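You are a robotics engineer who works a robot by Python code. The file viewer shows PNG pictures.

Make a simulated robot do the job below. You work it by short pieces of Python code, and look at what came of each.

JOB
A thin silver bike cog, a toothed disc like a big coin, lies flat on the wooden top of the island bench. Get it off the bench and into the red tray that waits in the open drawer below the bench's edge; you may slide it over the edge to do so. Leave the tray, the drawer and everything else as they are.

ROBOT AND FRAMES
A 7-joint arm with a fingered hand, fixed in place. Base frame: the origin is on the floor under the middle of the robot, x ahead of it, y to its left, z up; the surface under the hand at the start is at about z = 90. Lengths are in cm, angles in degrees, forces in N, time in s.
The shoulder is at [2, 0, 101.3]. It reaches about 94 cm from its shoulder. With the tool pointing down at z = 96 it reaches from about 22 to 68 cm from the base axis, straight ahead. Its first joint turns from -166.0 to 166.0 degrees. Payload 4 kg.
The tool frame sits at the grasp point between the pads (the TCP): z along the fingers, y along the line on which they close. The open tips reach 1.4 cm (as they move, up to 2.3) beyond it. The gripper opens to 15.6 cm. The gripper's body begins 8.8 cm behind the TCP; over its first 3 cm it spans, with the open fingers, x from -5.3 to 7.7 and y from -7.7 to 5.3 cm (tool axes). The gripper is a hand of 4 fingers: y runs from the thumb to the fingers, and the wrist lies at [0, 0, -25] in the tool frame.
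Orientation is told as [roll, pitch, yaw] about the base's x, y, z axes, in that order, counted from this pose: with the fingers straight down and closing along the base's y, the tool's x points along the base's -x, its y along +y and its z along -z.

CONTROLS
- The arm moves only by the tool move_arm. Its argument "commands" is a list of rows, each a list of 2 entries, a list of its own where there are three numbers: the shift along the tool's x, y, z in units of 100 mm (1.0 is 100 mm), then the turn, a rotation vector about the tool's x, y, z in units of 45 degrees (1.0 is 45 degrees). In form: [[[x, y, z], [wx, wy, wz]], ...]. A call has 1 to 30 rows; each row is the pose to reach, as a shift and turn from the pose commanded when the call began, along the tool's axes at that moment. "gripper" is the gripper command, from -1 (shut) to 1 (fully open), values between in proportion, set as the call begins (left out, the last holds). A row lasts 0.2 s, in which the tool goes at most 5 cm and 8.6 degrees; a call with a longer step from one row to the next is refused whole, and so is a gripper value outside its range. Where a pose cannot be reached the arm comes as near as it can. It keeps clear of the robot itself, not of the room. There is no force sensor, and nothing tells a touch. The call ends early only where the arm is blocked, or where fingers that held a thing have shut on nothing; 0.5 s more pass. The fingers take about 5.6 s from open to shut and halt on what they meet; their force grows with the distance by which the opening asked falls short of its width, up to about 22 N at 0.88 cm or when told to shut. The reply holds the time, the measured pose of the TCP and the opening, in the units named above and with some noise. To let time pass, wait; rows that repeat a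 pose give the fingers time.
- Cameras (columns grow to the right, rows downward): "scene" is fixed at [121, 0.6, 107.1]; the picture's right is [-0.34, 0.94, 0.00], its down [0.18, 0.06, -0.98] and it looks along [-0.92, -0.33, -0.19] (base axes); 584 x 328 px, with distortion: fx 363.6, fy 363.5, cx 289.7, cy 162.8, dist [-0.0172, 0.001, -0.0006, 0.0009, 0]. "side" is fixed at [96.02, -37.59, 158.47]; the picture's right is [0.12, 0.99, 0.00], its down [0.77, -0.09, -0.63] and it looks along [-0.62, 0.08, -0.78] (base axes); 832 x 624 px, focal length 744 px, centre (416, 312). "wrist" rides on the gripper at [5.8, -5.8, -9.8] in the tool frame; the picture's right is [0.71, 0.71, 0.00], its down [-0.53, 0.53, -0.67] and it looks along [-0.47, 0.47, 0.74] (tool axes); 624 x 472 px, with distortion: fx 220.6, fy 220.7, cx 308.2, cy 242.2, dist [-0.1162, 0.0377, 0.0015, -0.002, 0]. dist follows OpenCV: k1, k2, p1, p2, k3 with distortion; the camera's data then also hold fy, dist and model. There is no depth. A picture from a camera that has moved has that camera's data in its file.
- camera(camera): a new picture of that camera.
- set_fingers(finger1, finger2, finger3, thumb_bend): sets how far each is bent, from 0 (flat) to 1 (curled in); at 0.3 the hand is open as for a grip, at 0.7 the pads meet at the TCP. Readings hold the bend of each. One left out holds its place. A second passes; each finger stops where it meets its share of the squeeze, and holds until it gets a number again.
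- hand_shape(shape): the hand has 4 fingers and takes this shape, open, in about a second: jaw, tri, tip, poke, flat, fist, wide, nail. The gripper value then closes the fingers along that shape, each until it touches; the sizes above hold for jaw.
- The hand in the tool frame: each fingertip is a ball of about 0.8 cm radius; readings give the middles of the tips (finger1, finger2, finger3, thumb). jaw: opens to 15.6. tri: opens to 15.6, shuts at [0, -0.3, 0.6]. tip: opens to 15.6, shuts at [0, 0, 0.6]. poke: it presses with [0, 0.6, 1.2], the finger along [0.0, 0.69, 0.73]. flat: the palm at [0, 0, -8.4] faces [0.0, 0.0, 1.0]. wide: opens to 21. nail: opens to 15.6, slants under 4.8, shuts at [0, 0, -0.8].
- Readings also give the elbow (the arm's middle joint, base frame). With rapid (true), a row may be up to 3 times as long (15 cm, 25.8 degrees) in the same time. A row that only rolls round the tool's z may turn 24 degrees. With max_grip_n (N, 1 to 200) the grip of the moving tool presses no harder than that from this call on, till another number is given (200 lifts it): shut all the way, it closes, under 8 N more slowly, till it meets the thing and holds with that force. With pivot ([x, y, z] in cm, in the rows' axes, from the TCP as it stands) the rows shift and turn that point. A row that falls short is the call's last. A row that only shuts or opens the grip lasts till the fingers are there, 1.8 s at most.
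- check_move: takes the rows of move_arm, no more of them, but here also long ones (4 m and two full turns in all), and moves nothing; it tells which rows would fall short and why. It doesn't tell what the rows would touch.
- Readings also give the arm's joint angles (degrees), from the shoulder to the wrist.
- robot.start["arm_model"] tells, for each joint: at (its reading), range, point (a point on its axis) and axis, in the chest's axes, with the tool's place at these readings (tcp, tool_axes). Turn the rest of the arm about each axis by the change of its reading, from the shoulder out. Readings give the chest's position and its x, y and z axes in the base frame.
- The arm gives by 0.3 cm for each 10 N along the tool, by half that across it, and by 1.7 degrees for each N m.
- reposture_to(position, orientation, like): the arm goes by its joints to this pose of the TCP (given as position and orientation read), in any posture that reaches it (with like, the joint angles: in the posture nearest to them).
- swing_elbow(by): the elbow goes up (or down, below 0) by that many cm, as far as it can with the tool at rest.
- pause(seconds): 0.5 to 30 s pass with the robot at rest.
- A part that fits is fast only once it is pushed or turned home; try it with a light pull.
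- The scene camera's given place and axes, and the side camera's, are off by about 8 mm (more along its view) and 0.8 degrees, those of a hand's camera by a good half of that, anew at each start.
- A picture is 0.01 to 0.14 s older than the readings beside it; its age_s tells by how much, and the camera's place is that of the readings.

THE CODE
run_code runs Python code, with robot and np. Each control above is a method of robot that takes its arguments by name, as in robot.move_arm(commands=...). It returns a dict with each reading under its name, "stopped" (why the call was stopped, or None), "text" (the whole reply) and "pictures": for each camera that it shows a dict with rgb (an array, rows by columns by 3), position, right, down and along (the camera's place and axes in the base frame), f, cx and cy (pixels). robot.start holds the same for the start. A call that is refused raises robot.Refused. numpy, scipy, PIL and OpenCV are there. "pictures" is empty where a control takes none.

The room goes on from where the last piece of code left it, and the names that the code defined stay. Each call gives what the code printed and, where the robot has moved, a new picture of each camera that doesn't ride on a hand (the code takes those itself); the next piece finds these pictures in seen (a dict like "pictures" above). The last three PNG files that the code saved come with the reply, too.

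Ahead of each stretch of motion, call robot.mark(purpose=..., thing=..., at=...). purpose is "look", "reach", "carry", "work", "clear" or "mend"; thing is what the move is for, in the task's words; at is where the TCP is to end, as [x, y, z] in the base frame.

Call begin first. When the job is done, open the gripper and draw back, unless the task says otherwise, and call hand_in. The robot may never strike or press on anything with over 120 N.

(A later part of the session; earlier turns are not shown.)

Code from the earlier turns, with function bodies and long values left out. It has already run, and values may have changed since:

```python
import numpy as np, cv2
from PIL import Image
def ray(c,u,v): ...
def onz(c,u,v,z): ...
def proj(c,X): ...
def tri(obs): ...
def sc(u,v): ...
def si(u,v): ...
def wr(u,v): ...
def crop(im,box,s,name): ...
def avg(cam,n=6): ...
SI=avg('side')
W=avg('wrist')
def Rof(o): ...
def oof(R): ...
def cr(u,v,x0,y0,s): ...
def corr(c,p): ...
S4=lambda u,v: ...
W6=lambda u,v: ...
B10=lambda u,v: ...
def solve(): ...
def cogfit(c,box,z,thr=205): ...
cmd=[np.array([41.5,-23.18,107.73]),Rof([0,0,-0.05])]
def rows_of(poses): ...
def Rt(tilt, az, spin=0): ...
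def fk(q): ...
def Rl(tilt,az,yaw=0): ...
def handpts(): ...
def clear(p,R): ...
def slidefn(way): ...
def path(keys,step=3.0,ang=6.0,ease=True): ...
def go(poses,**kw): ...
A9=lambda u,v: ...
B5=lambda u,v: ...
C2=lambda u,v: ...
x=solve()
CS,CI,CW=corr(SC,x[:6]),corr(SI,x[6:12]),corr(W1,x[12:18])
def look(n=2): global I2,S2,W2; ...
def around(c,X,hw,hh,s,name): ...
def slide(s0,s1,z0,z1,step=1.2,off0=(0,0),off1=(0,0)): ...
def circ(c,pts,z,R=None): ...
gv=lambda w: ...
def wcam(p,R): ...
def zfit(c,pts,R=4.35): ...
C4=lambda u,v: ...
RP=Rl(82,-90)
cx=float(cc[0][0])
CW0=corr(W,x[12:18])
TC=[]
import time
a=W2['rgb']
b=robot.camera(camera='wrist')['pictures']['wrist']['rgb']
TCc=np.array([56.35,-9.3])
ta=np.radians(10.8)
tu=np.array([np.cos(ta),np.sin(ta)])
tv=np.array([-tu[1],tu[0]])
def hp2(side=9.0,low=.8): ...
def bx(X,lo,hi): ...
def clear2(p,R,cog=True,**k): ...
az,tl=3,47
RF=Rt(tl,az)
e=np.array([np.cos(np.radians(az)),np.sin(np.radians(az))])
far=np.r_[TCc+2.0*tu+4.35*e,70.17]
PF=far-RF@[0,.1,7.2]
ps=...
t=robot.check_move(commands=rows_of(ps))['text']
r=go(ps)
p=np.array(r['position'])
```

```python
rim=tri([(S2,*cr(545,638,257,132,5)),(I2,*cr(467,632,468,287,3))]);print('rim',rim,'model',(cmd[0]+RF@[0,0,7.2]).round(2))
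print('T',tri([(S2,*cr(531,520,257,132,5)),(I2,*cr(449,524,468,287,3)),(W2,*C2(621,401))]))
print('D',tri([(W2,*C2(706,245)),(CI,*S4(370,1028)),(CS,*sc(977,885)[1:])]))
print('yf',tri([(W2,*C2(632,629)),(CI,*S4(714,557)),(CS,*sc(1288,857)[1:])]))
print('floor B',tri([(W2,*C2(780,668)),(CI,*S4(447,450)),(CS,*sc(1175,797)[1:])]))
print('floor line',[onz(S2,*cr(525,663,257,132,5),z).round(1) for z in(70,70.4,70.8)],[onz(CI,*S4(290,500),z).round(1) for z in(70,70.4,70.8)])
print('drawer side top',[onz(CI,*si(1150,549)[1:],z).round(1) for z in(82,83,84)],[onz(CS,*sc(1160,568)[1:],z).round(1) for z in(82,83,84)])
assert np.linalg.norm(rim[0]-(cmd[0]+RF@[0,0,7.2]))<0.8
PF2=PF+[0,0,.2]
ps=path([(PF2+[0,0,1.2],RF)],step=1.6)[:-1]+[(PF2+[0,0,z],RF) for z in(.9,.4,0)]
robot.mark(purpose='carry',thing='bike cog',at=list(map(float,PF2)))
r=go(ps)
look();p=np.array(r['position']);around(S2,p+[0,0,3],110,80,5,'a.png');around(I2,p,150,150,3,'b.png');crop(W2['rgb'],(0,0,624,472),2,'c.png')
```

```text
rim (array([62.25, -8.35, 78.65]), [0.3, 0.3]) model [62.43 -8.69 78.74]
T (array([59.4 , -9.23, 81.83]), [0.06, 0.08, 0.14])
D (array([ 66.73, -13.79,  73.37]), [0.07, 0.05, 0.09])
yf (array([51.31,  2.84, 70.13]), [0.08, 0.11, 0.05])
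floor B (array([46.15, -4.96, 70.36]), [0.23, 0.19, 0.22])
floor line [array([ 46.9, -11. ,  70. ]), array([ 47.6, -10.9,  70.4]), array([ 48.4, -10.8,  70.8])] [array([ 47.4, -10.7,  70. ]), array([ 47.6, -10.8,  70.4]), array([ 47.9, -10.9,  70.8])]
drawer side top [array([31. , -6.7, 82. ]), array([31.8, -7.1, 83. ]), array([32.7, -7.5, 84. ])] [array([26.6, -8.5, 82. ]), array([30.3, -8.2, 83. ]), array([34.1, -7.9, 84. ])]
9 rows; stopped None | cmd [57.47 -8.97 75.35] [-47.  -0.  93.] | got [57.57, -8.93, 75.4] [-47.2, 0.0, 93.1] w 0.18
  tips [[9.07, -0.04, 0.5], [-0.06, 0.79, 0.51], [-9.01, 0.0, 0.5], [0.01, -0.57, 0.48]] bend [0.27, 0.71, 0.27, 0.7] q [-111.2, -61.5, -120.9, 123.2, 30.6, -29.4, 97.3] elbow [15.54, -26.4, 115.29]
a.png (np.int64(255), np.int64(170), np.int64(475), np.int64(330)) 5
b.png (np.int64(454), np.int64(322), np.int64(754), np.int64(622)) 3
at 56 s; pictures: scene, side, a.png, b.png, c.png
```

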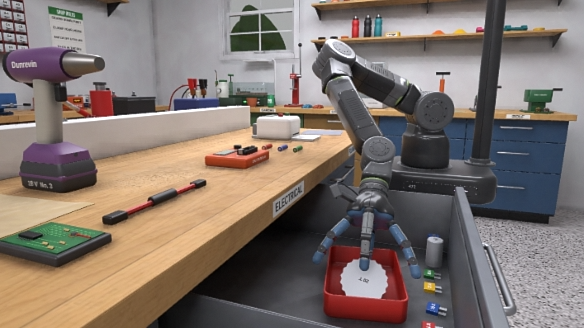

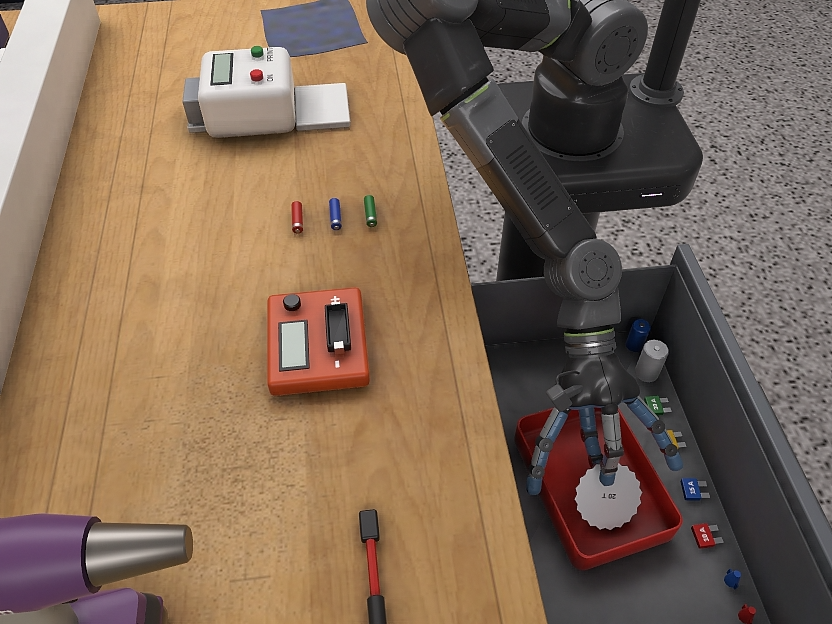

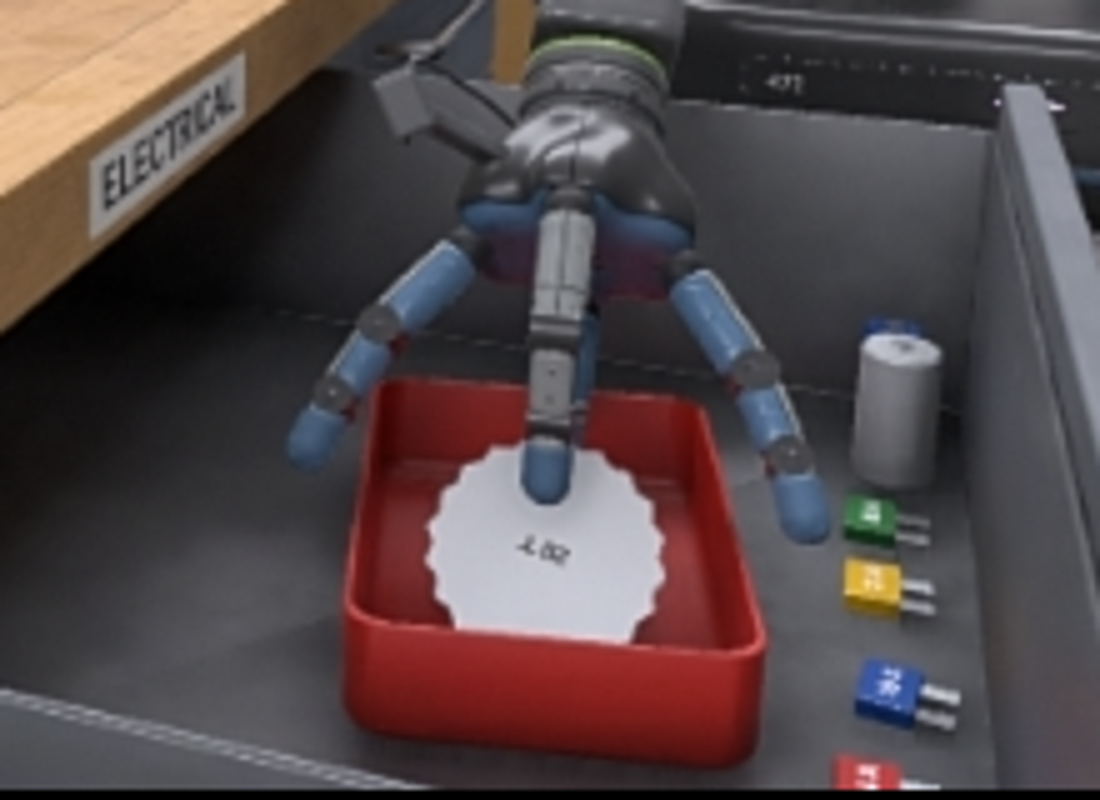

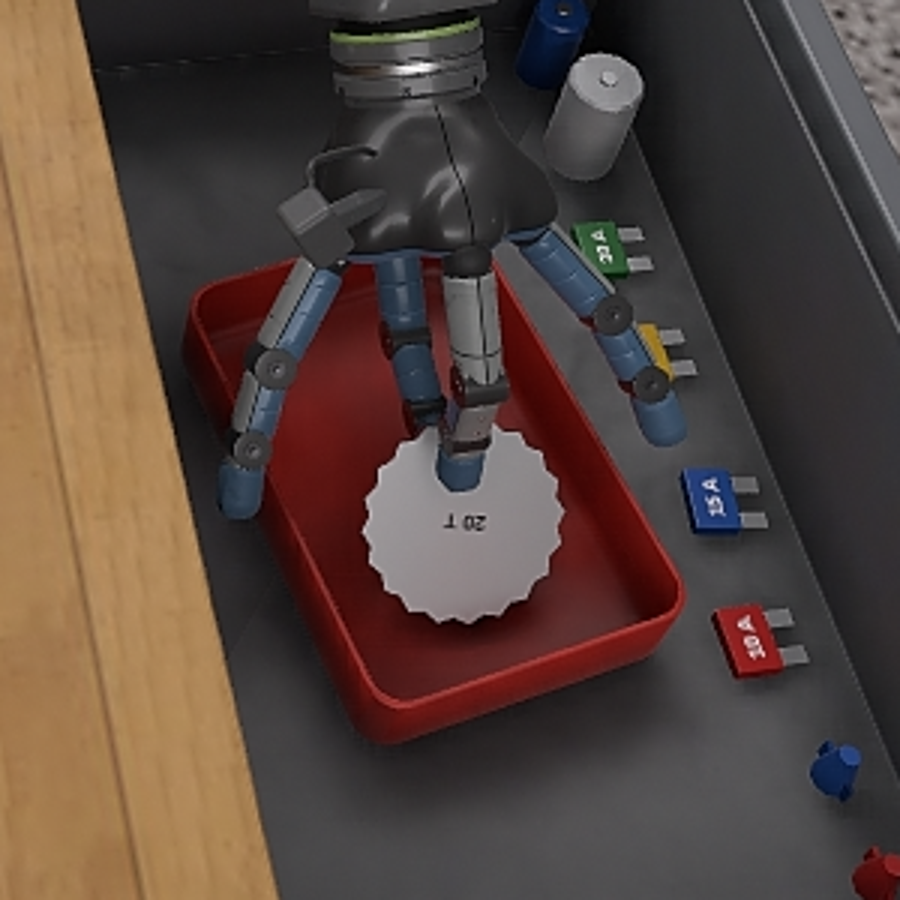

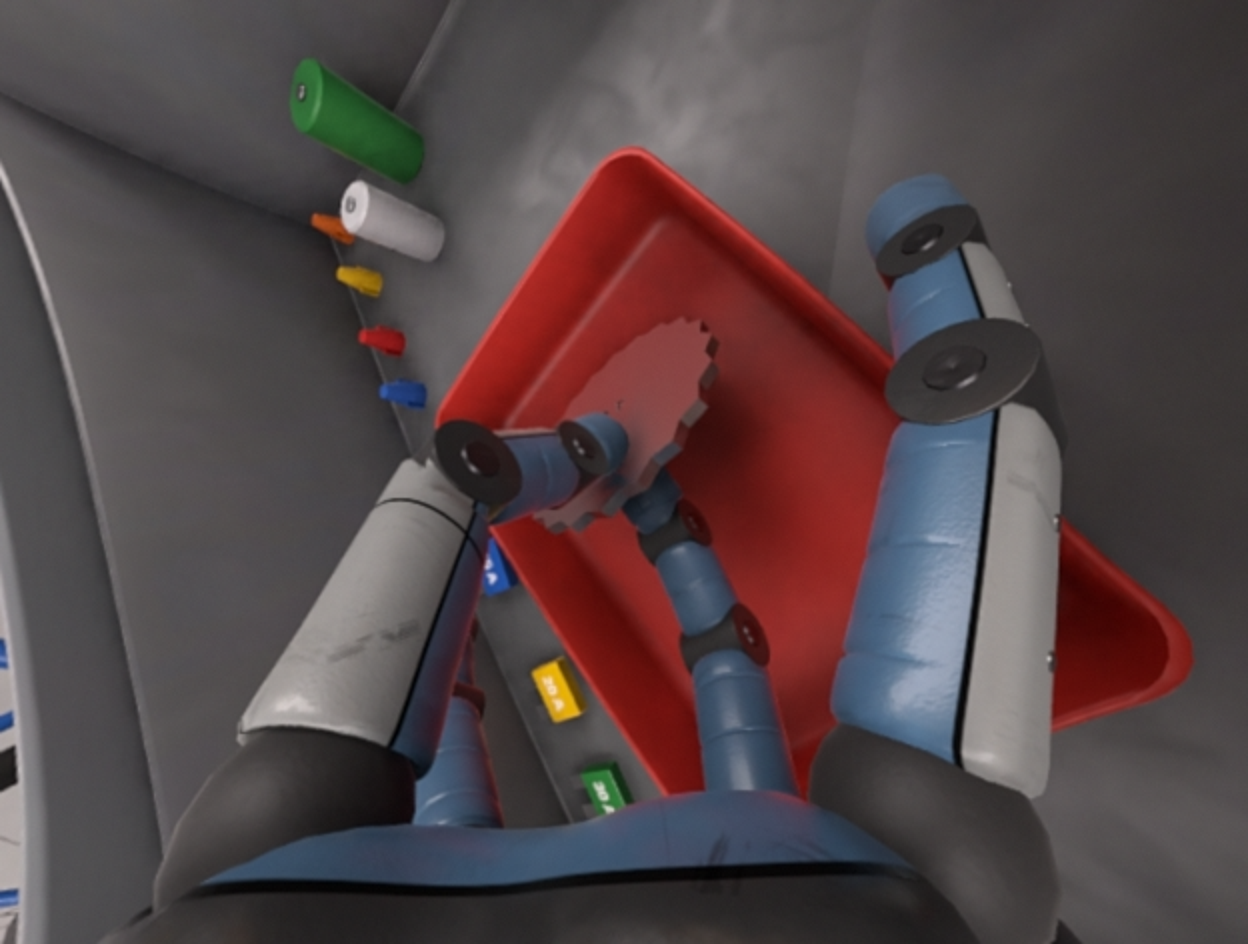

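```python
P3=PF+[0,0,-.2]
print(clear2(P3,RF),clear2(P3,RF,cog=False,side=11.4,low=4.2))
robot.mark(purpose='carry',thing='bike cog',at=list(map(float,P3)))
r=go([(P3,RF)])
robot.mark(purpose='clear',thing='bike cog',at=list(map(float,P3)))
r=go(path([(P3+[-.4,0,.1],RF)],step=.045,ease=False),gripper=gv(6.6))
look();p=np.array(r['position']);around(S2,p+[0,0,3],110,80,5,'a.png');around(I2,p,150,150,3,'b.png');crop(W2['rgb'],(0,0,624,472),2,'c.png')
```

```text
{'bench': (4.4, 'cam'), 'dside': (3.9, 'body'), 'dfront': (4.7, 'side'), 'bat': (9.1, 'body'), 'wall': (0.9, 'side'), 'floor': (-0.2, 'cog')} {'bench': (4.4, 'cam'), 'dside': (3.9, 'body'), 'dfront': (2.2, 'side'), 'bat': (9.1, 'body'), 'wall': (1.9, 'pinch'), 'floor': (0.4, 'pinch')}
1 rows; stopped None | cmd [57.47 -8.97 74.95] [-47.  -0.  93.] | got [57.5, -9.05, 74.99] [-47.0, -0.1, 93.0] w 0.18
  tips [[9.07, -0.04, 0.5], [-0.06, 0.79, 0.51], [-9.01, 0.0, 0.5], [0.01, -0.57, 0.48]] bend [0.27, 0.71, 0.27, 0.7] q [-111.3, -62.3, -121.1, 123.0, 30.1, -29.7, 97.2] elbow [15.74, -26.66, 114.61]
10 rows; stopped None | cmd [57.07 -8.97 75.05] [-47.   0.  93.] | got [57.03, -8.9, 75.03] [-47.2, 0.1, 93.0] w 6.76
  tips [[11.56, 0.06, -1.03], [0.0, 4.3, 0.76], [-11.4, -0.02, -1.11], [-0.04, -4.07, 0.63]] bend [0.03, 0.52, 0.04, 0.53] q [-110.6, -62.3, -120.9, 123.8, 29.7, -30.0, 97.3] elbow [15.8, -26.75, 114.76]
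a.png (np.int64(256), np.int64(170), np.int64(476), np.int64(330)) 5
b.png (np.int64(452), np.int64(320), np.int64(752), np.int64(620)) 3
at 60 s; pictures: scene, side, a.png, b.png, c.png
```

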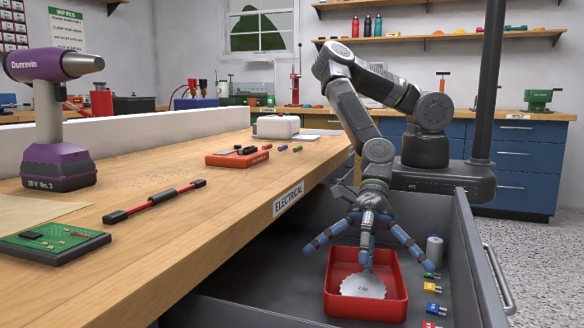

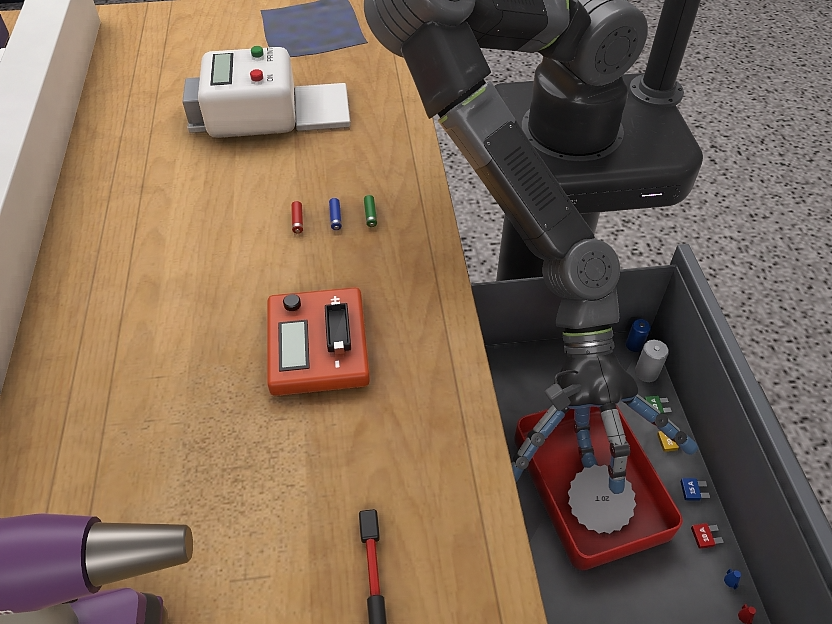

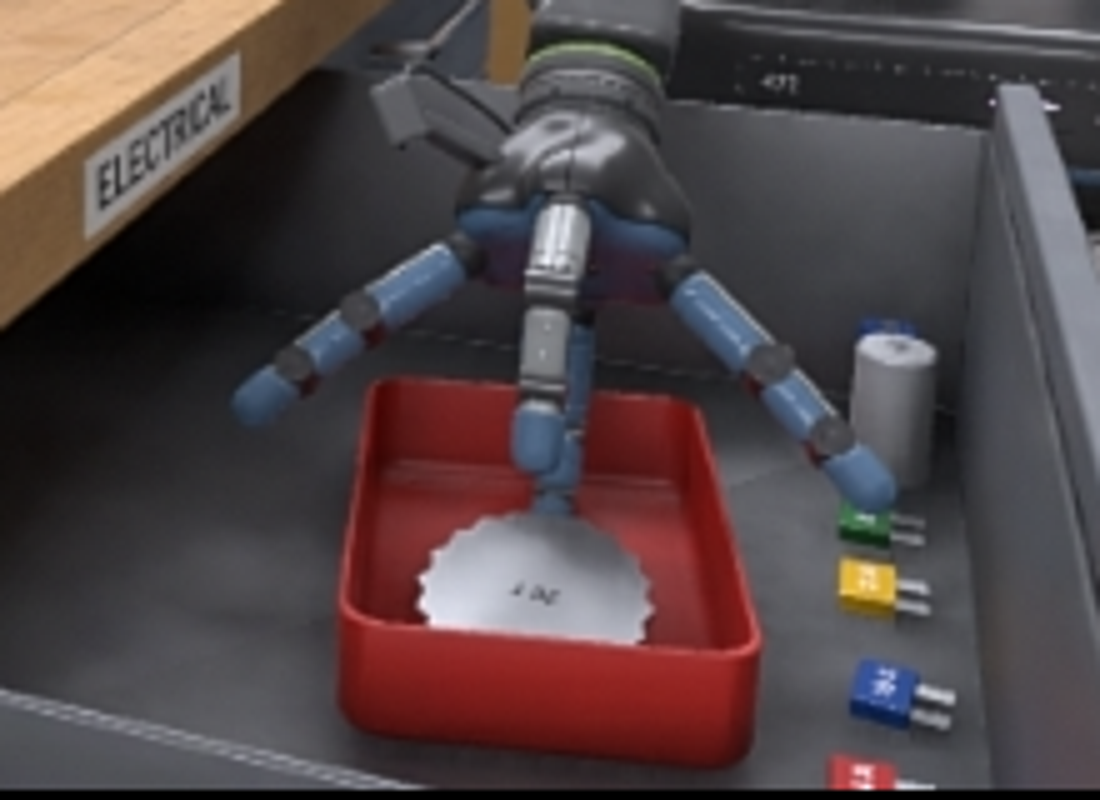

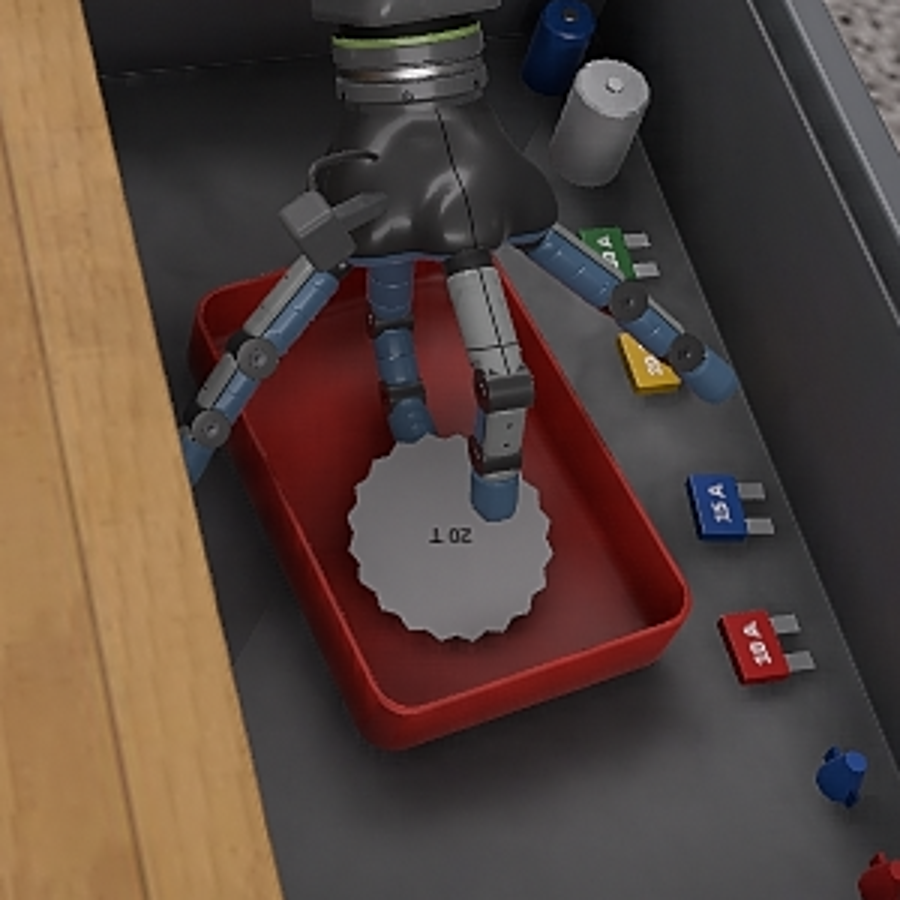

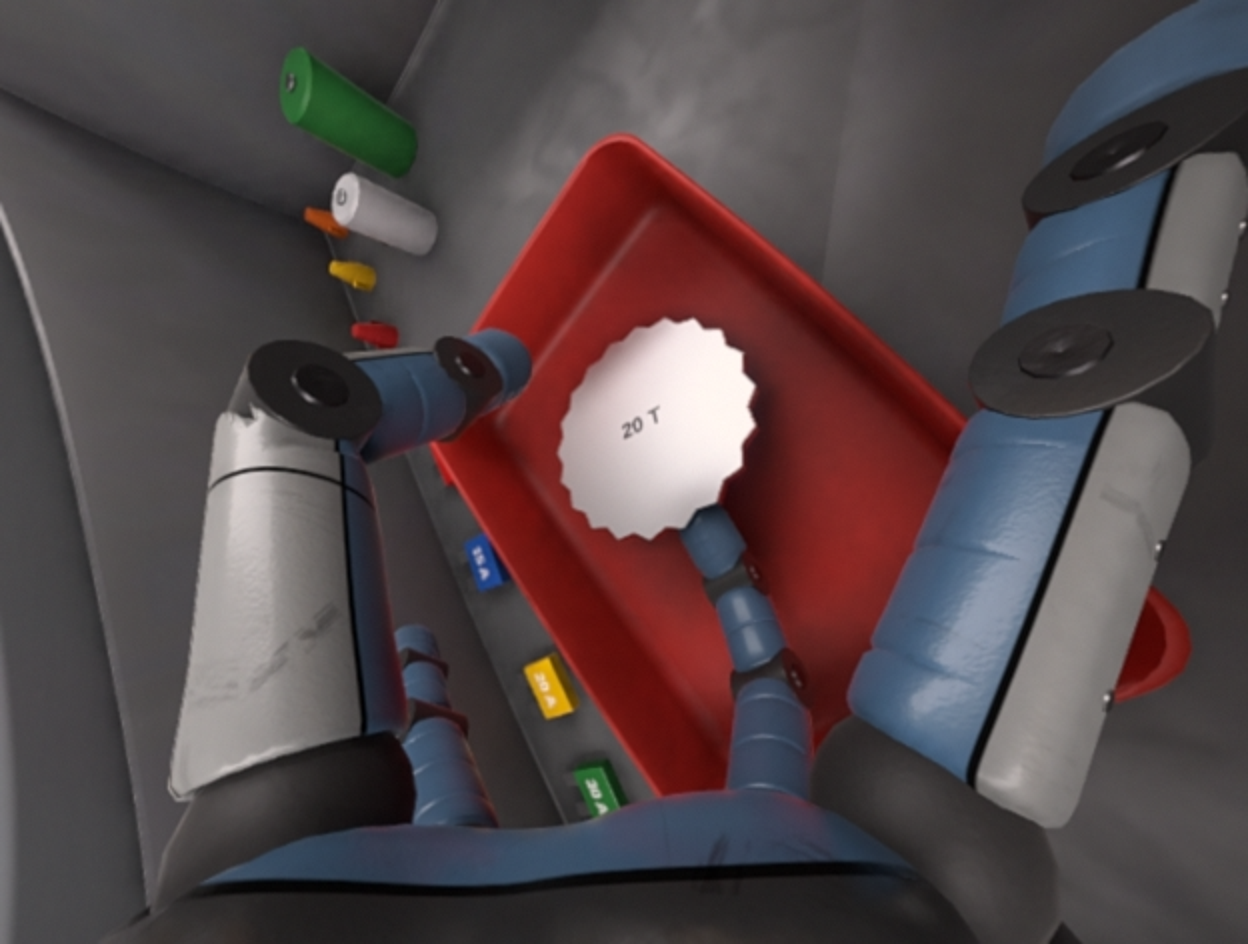

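```python
L2=np.array([0,4.25,.65]);t0=cmd[0]+RF@L2;print(t0)
R4=Rt(28,az);P4=t0+np.r_[-1.9*e,0]-R4@L2
ps=[]
for t in(.12,.35,.62,.87,1):
    R=Rt(47-19*t,az);ps.append((t0+np.r_[-1.9*t*e,0]-R@L2,R));print(clear2(*ps[-1],cog=False,side=11.4,low=4.25))
assert min(clear2(p,R,cog=False,side=11.4,low=4.25)['wall'][0] for p,R in ps)>0.5
robot.mark(purpose='clear',thing='bike cog',at=list(map(float,P4)))
r=go(ps)
look();p=np.array(r['position']);around(S2,p+[0,0,4],110,80,5,'a.png');around(I2,p,150,150,3,'b.png');crop(W2['rgb'],(0,0,624,472),2,'c.png')
```

```text
[54.64839689 -9.09641049 71.5019714 ]
{'bench': (4.4, 'cam'), 'dside': (4.6, 'body'), 'dfront': (2.2, 'side'), 'bat': (9.1, 'body'), 'wall': (1.6, 'pinch'), 'floor': (0.5, 'pinch')}
{'bench': (4.4, 'cam'), 'dside': (6.2, 'body'), 'dfront': (2.2, 'side'), 'bat': (9.5, 'body'), 'wall': (1.5, 'pinch'), 'floor': (0.5, 'pinch')}
{'bench': (4.5, 'cam'), 'dside': (8.0, 'body'), 'dfront': (2.2, 'side'), 'bat': (9.9, 'body'), 'wall': (1.4, 'pinch'), 'floor': (0.5, 'pinch')}
{'bench': (4.5, 'cam'), 'dside': (9.7, 'body'), 'dfront': (2.2, 'side'), 'bat': (10.3, 'body'), 'wall': (1.3, 'pinch'), 'floor': (0.5, 'pinch')}
{'bench': (4.5, 'cam'), 'dside': (10.6, 'body'), 'dfront': (2.2, 'side'), 'bat': (10.3, 'side'), 'wall': (1.3, 'pinch'), 'floor': (0.5, 'pinch')}
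5 rows; stopped None | cmd [56.19 -9.02 74.07] [-28.   0.  93.] | got [56.29, -9.02, 74.21] [-27.9, 0.0, 93.1] w 6.56
  tips [[11.56, 0.06, -1.03], [0.02, 4.08, 0.71], [-11.4, -0.02, -1.11], [-0.04, -4.07, 0.63]] bend [0.03, 0.53, 0.04, 0.53] q [-130.7, -44.8, -137.7, 114.0, 98.0, -16.4, 51.4] elbow [19.97, -17.56, 122.53]
a.png (np.int64(256), np.int64(168), np.int64(476), np.int64(328)) 5
b.png (np.int64(448), np.int64(318), np.int64(748), np.int64(618)) 3
at 62 s; pictures: scene, side, a.png, b.png, c.png
```

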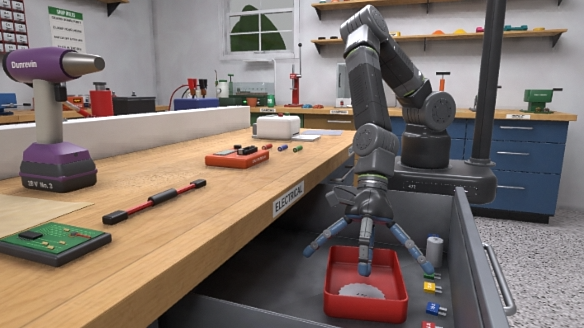

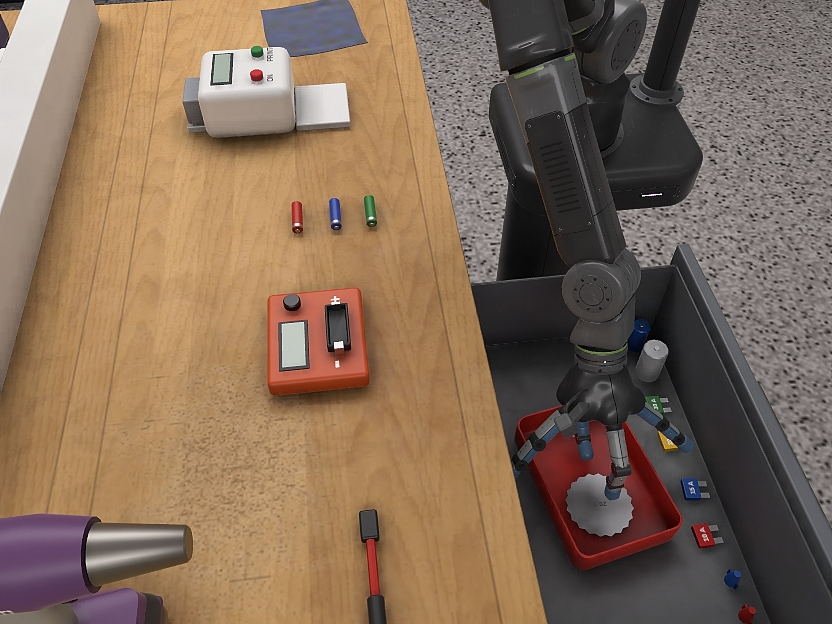

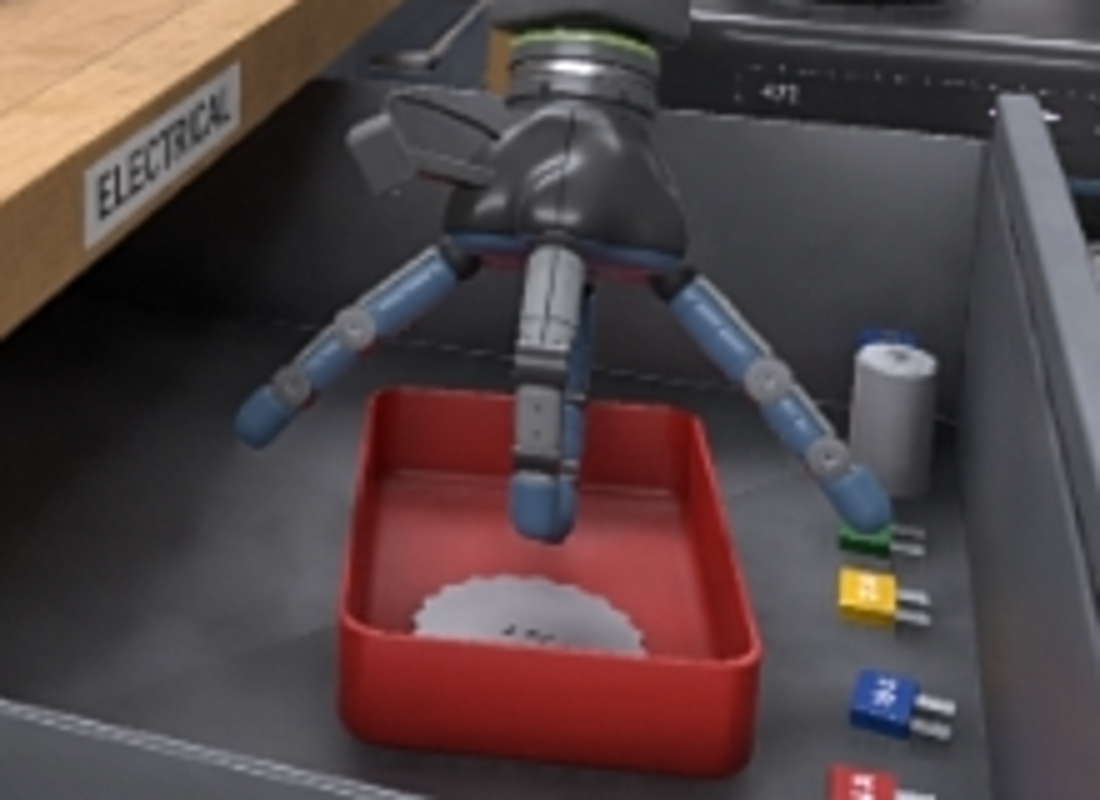

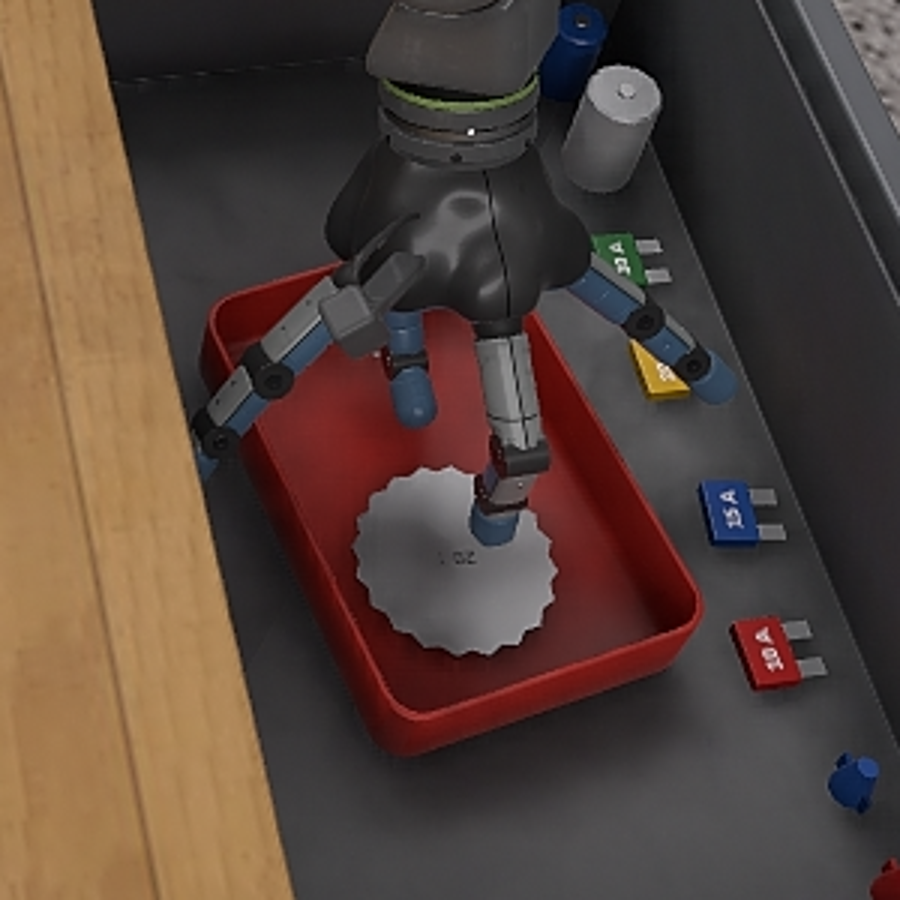

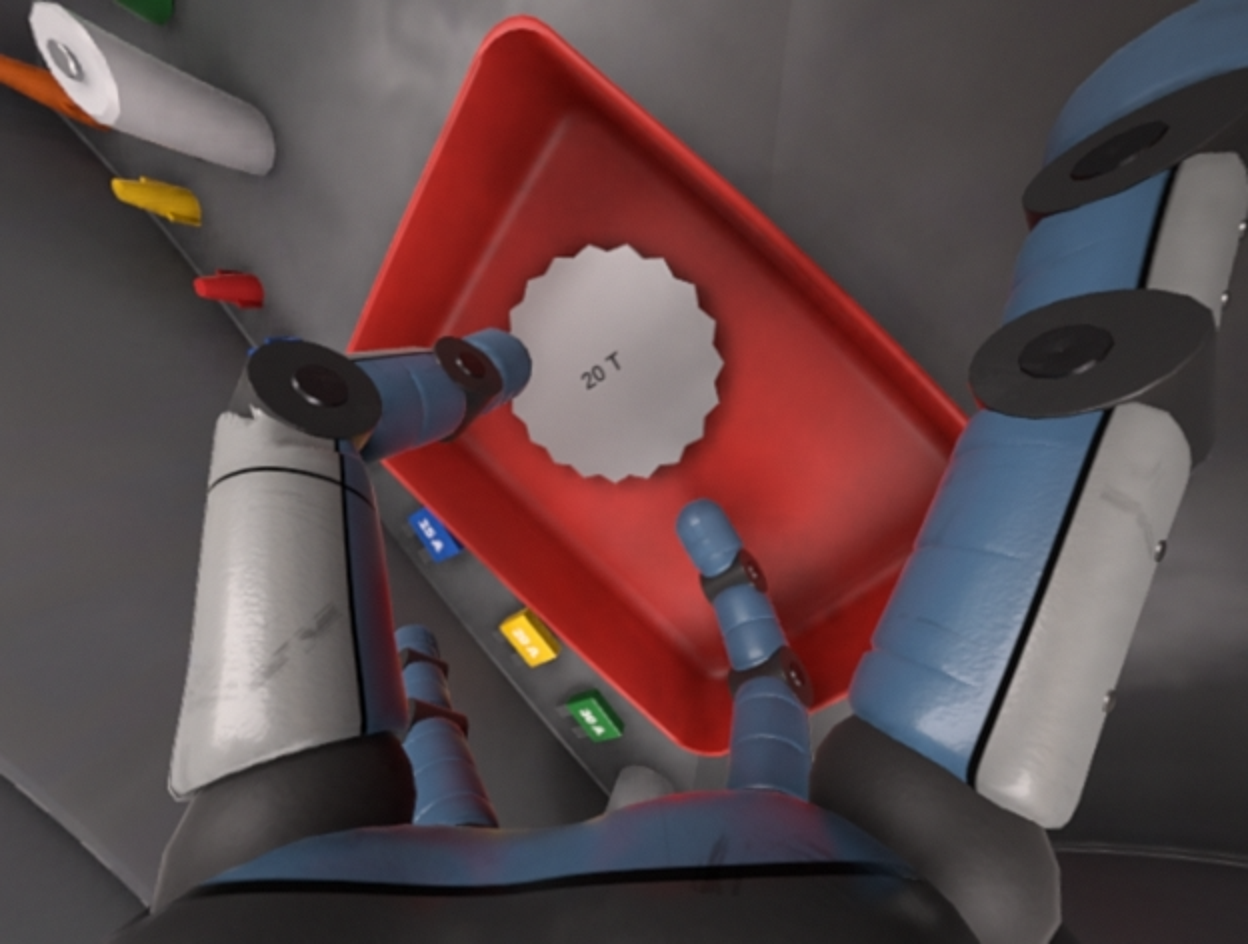

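```python
R=cmd[1]
ps=path([([56.2,-8.7,80],R),([55,-8.6,93],R),([54,-8.6,102],Rt(20,az))],step=3.0)
print(min(min(v[0] for v in clear2(p,RR,cog=False,side=11.4,low=4.5).values()) for p,RR in ps))
t=robot.check_move(commands=rows_of(ps))['text'];print(t[:60]);assert t.startswith('every')
robot.mark(purpose='clear',thing='bike cog',at=[54,-8.6,102])
r=go(ps,gripper=1)
look(3);crop(W2['rgb'],(0,0,624,472),2,'c.png')
Image.fromarray(((I2['rgb'].astype(float)+SI['rgb'])/2).astype(np.uint8)).resize((1248,936)).save('b.png')
```

```text
1.2
every row is in reach
fingertips at the last pose, as now be
12 rows; stopped None | cmd [ 54.   -8.6 102. ] [-20.   0.  93.] | got [54.0, -8.77, 102.0] [-20.2, 0.1, 93.2] w 15.6
  tips [[11.56, 0.06, -1.03], [0.04, 8.63, 0.6], [-11.4, -0.02, -1.11], [-0.02, -8.55, 0.58]] bend [0.03, 0.3, 0.03, 0.3] q [-102.9, -37.2, -90.2, 99.2, 136.4, -63.2, 17.1] elbow [9.87, -18.29, 127.19]
at 65 s; pictures: scene, side, c.png, b.png
```

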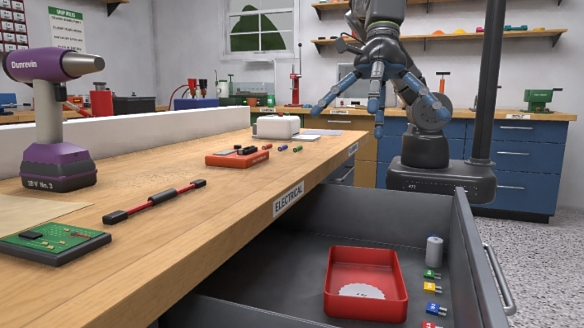

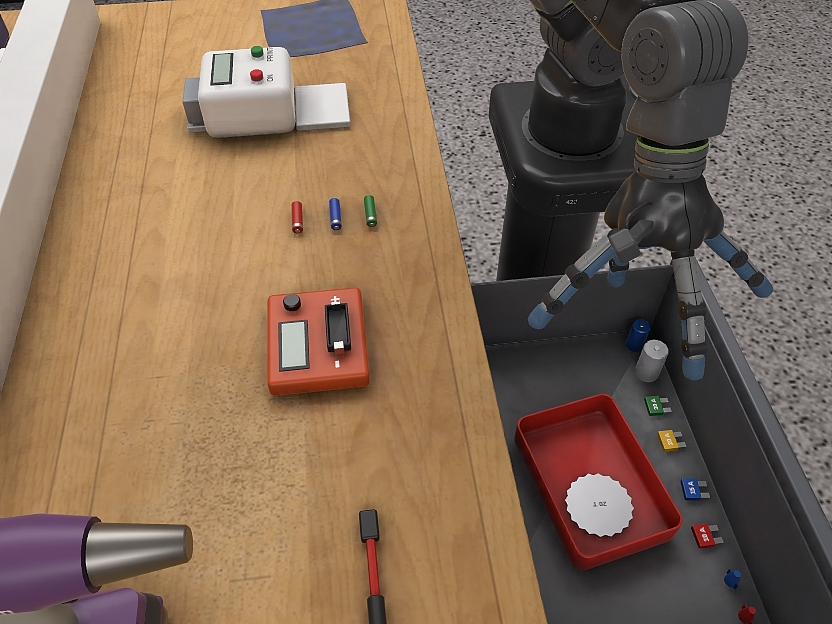

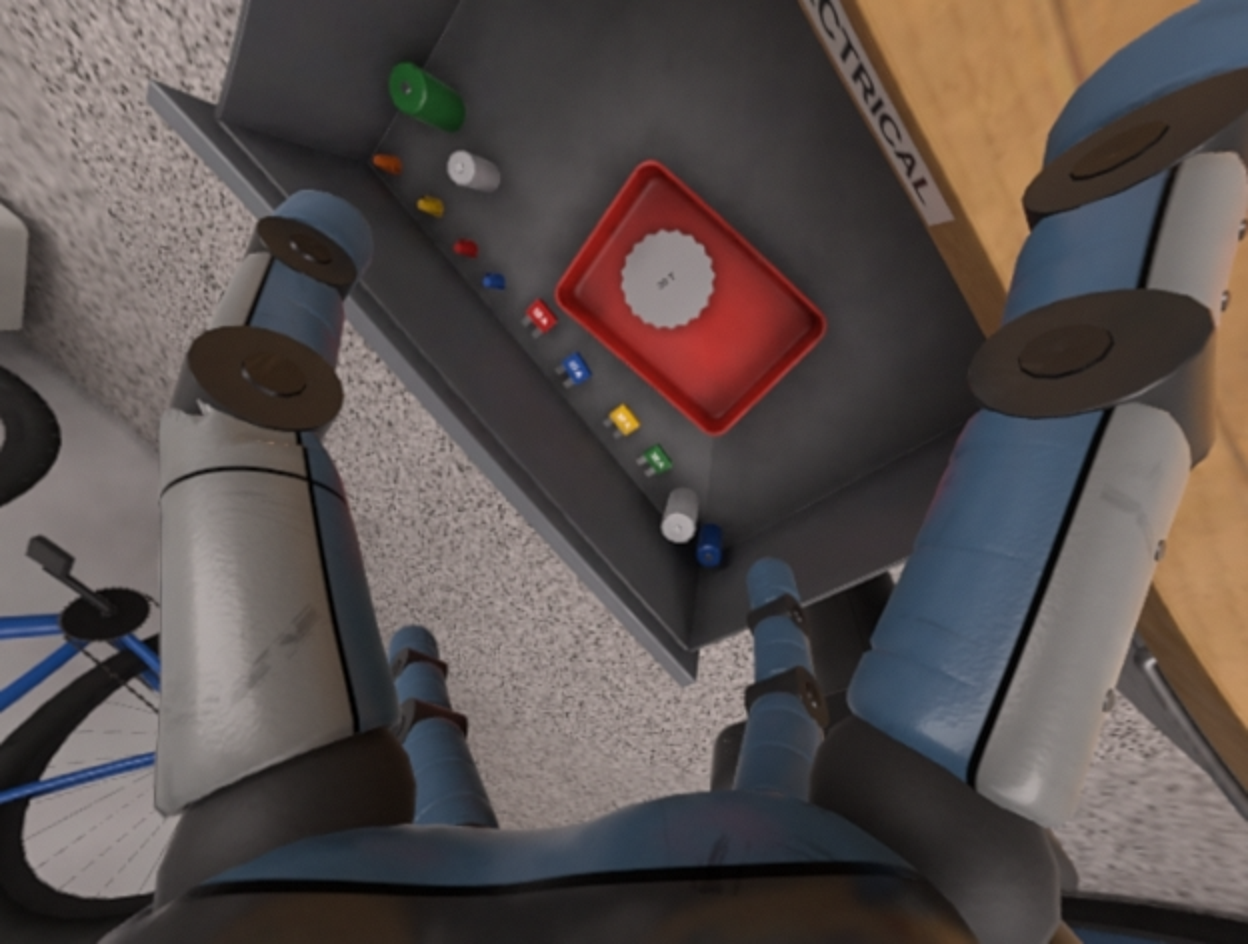

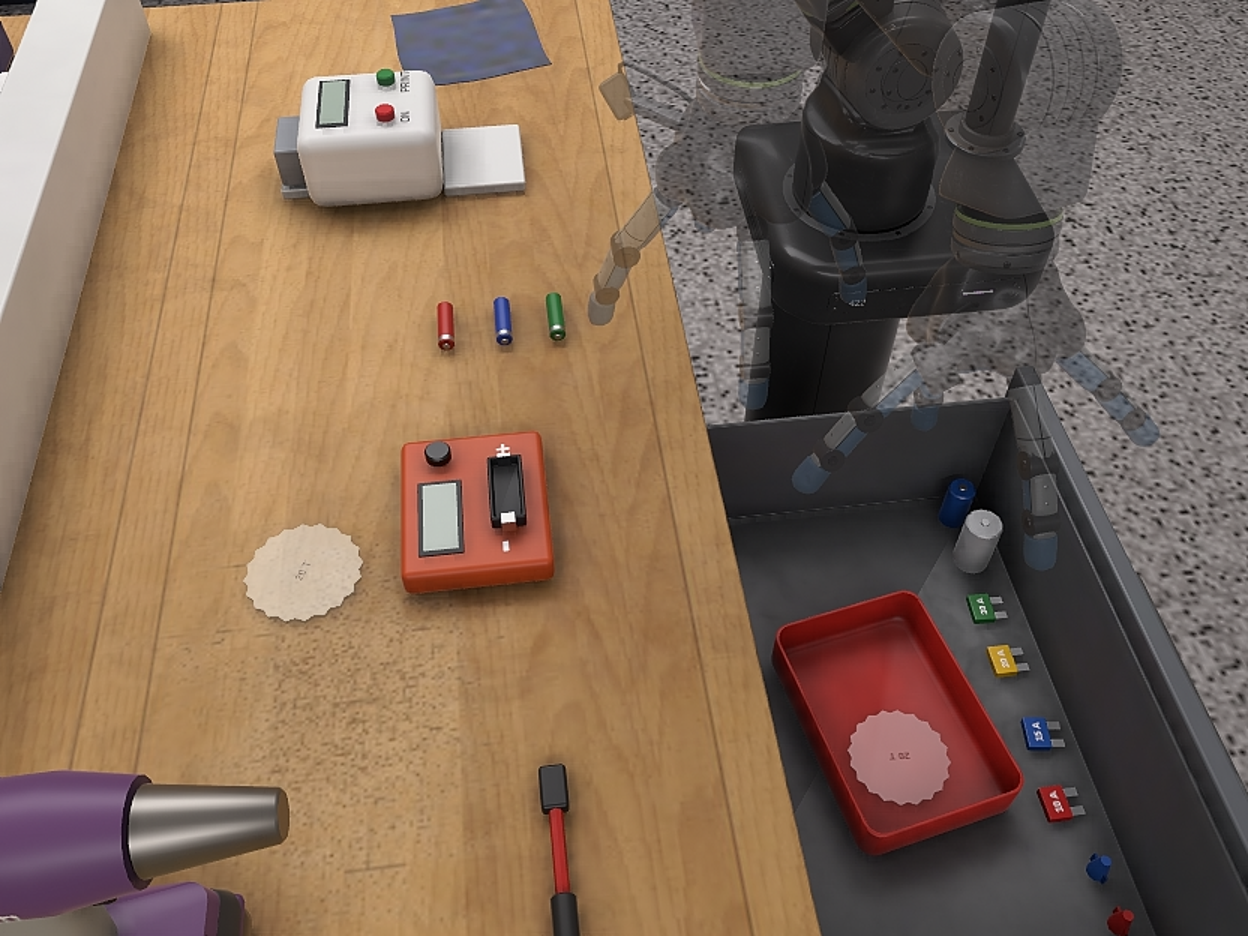

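Request:
hand_in()

```text
Handed in.
```

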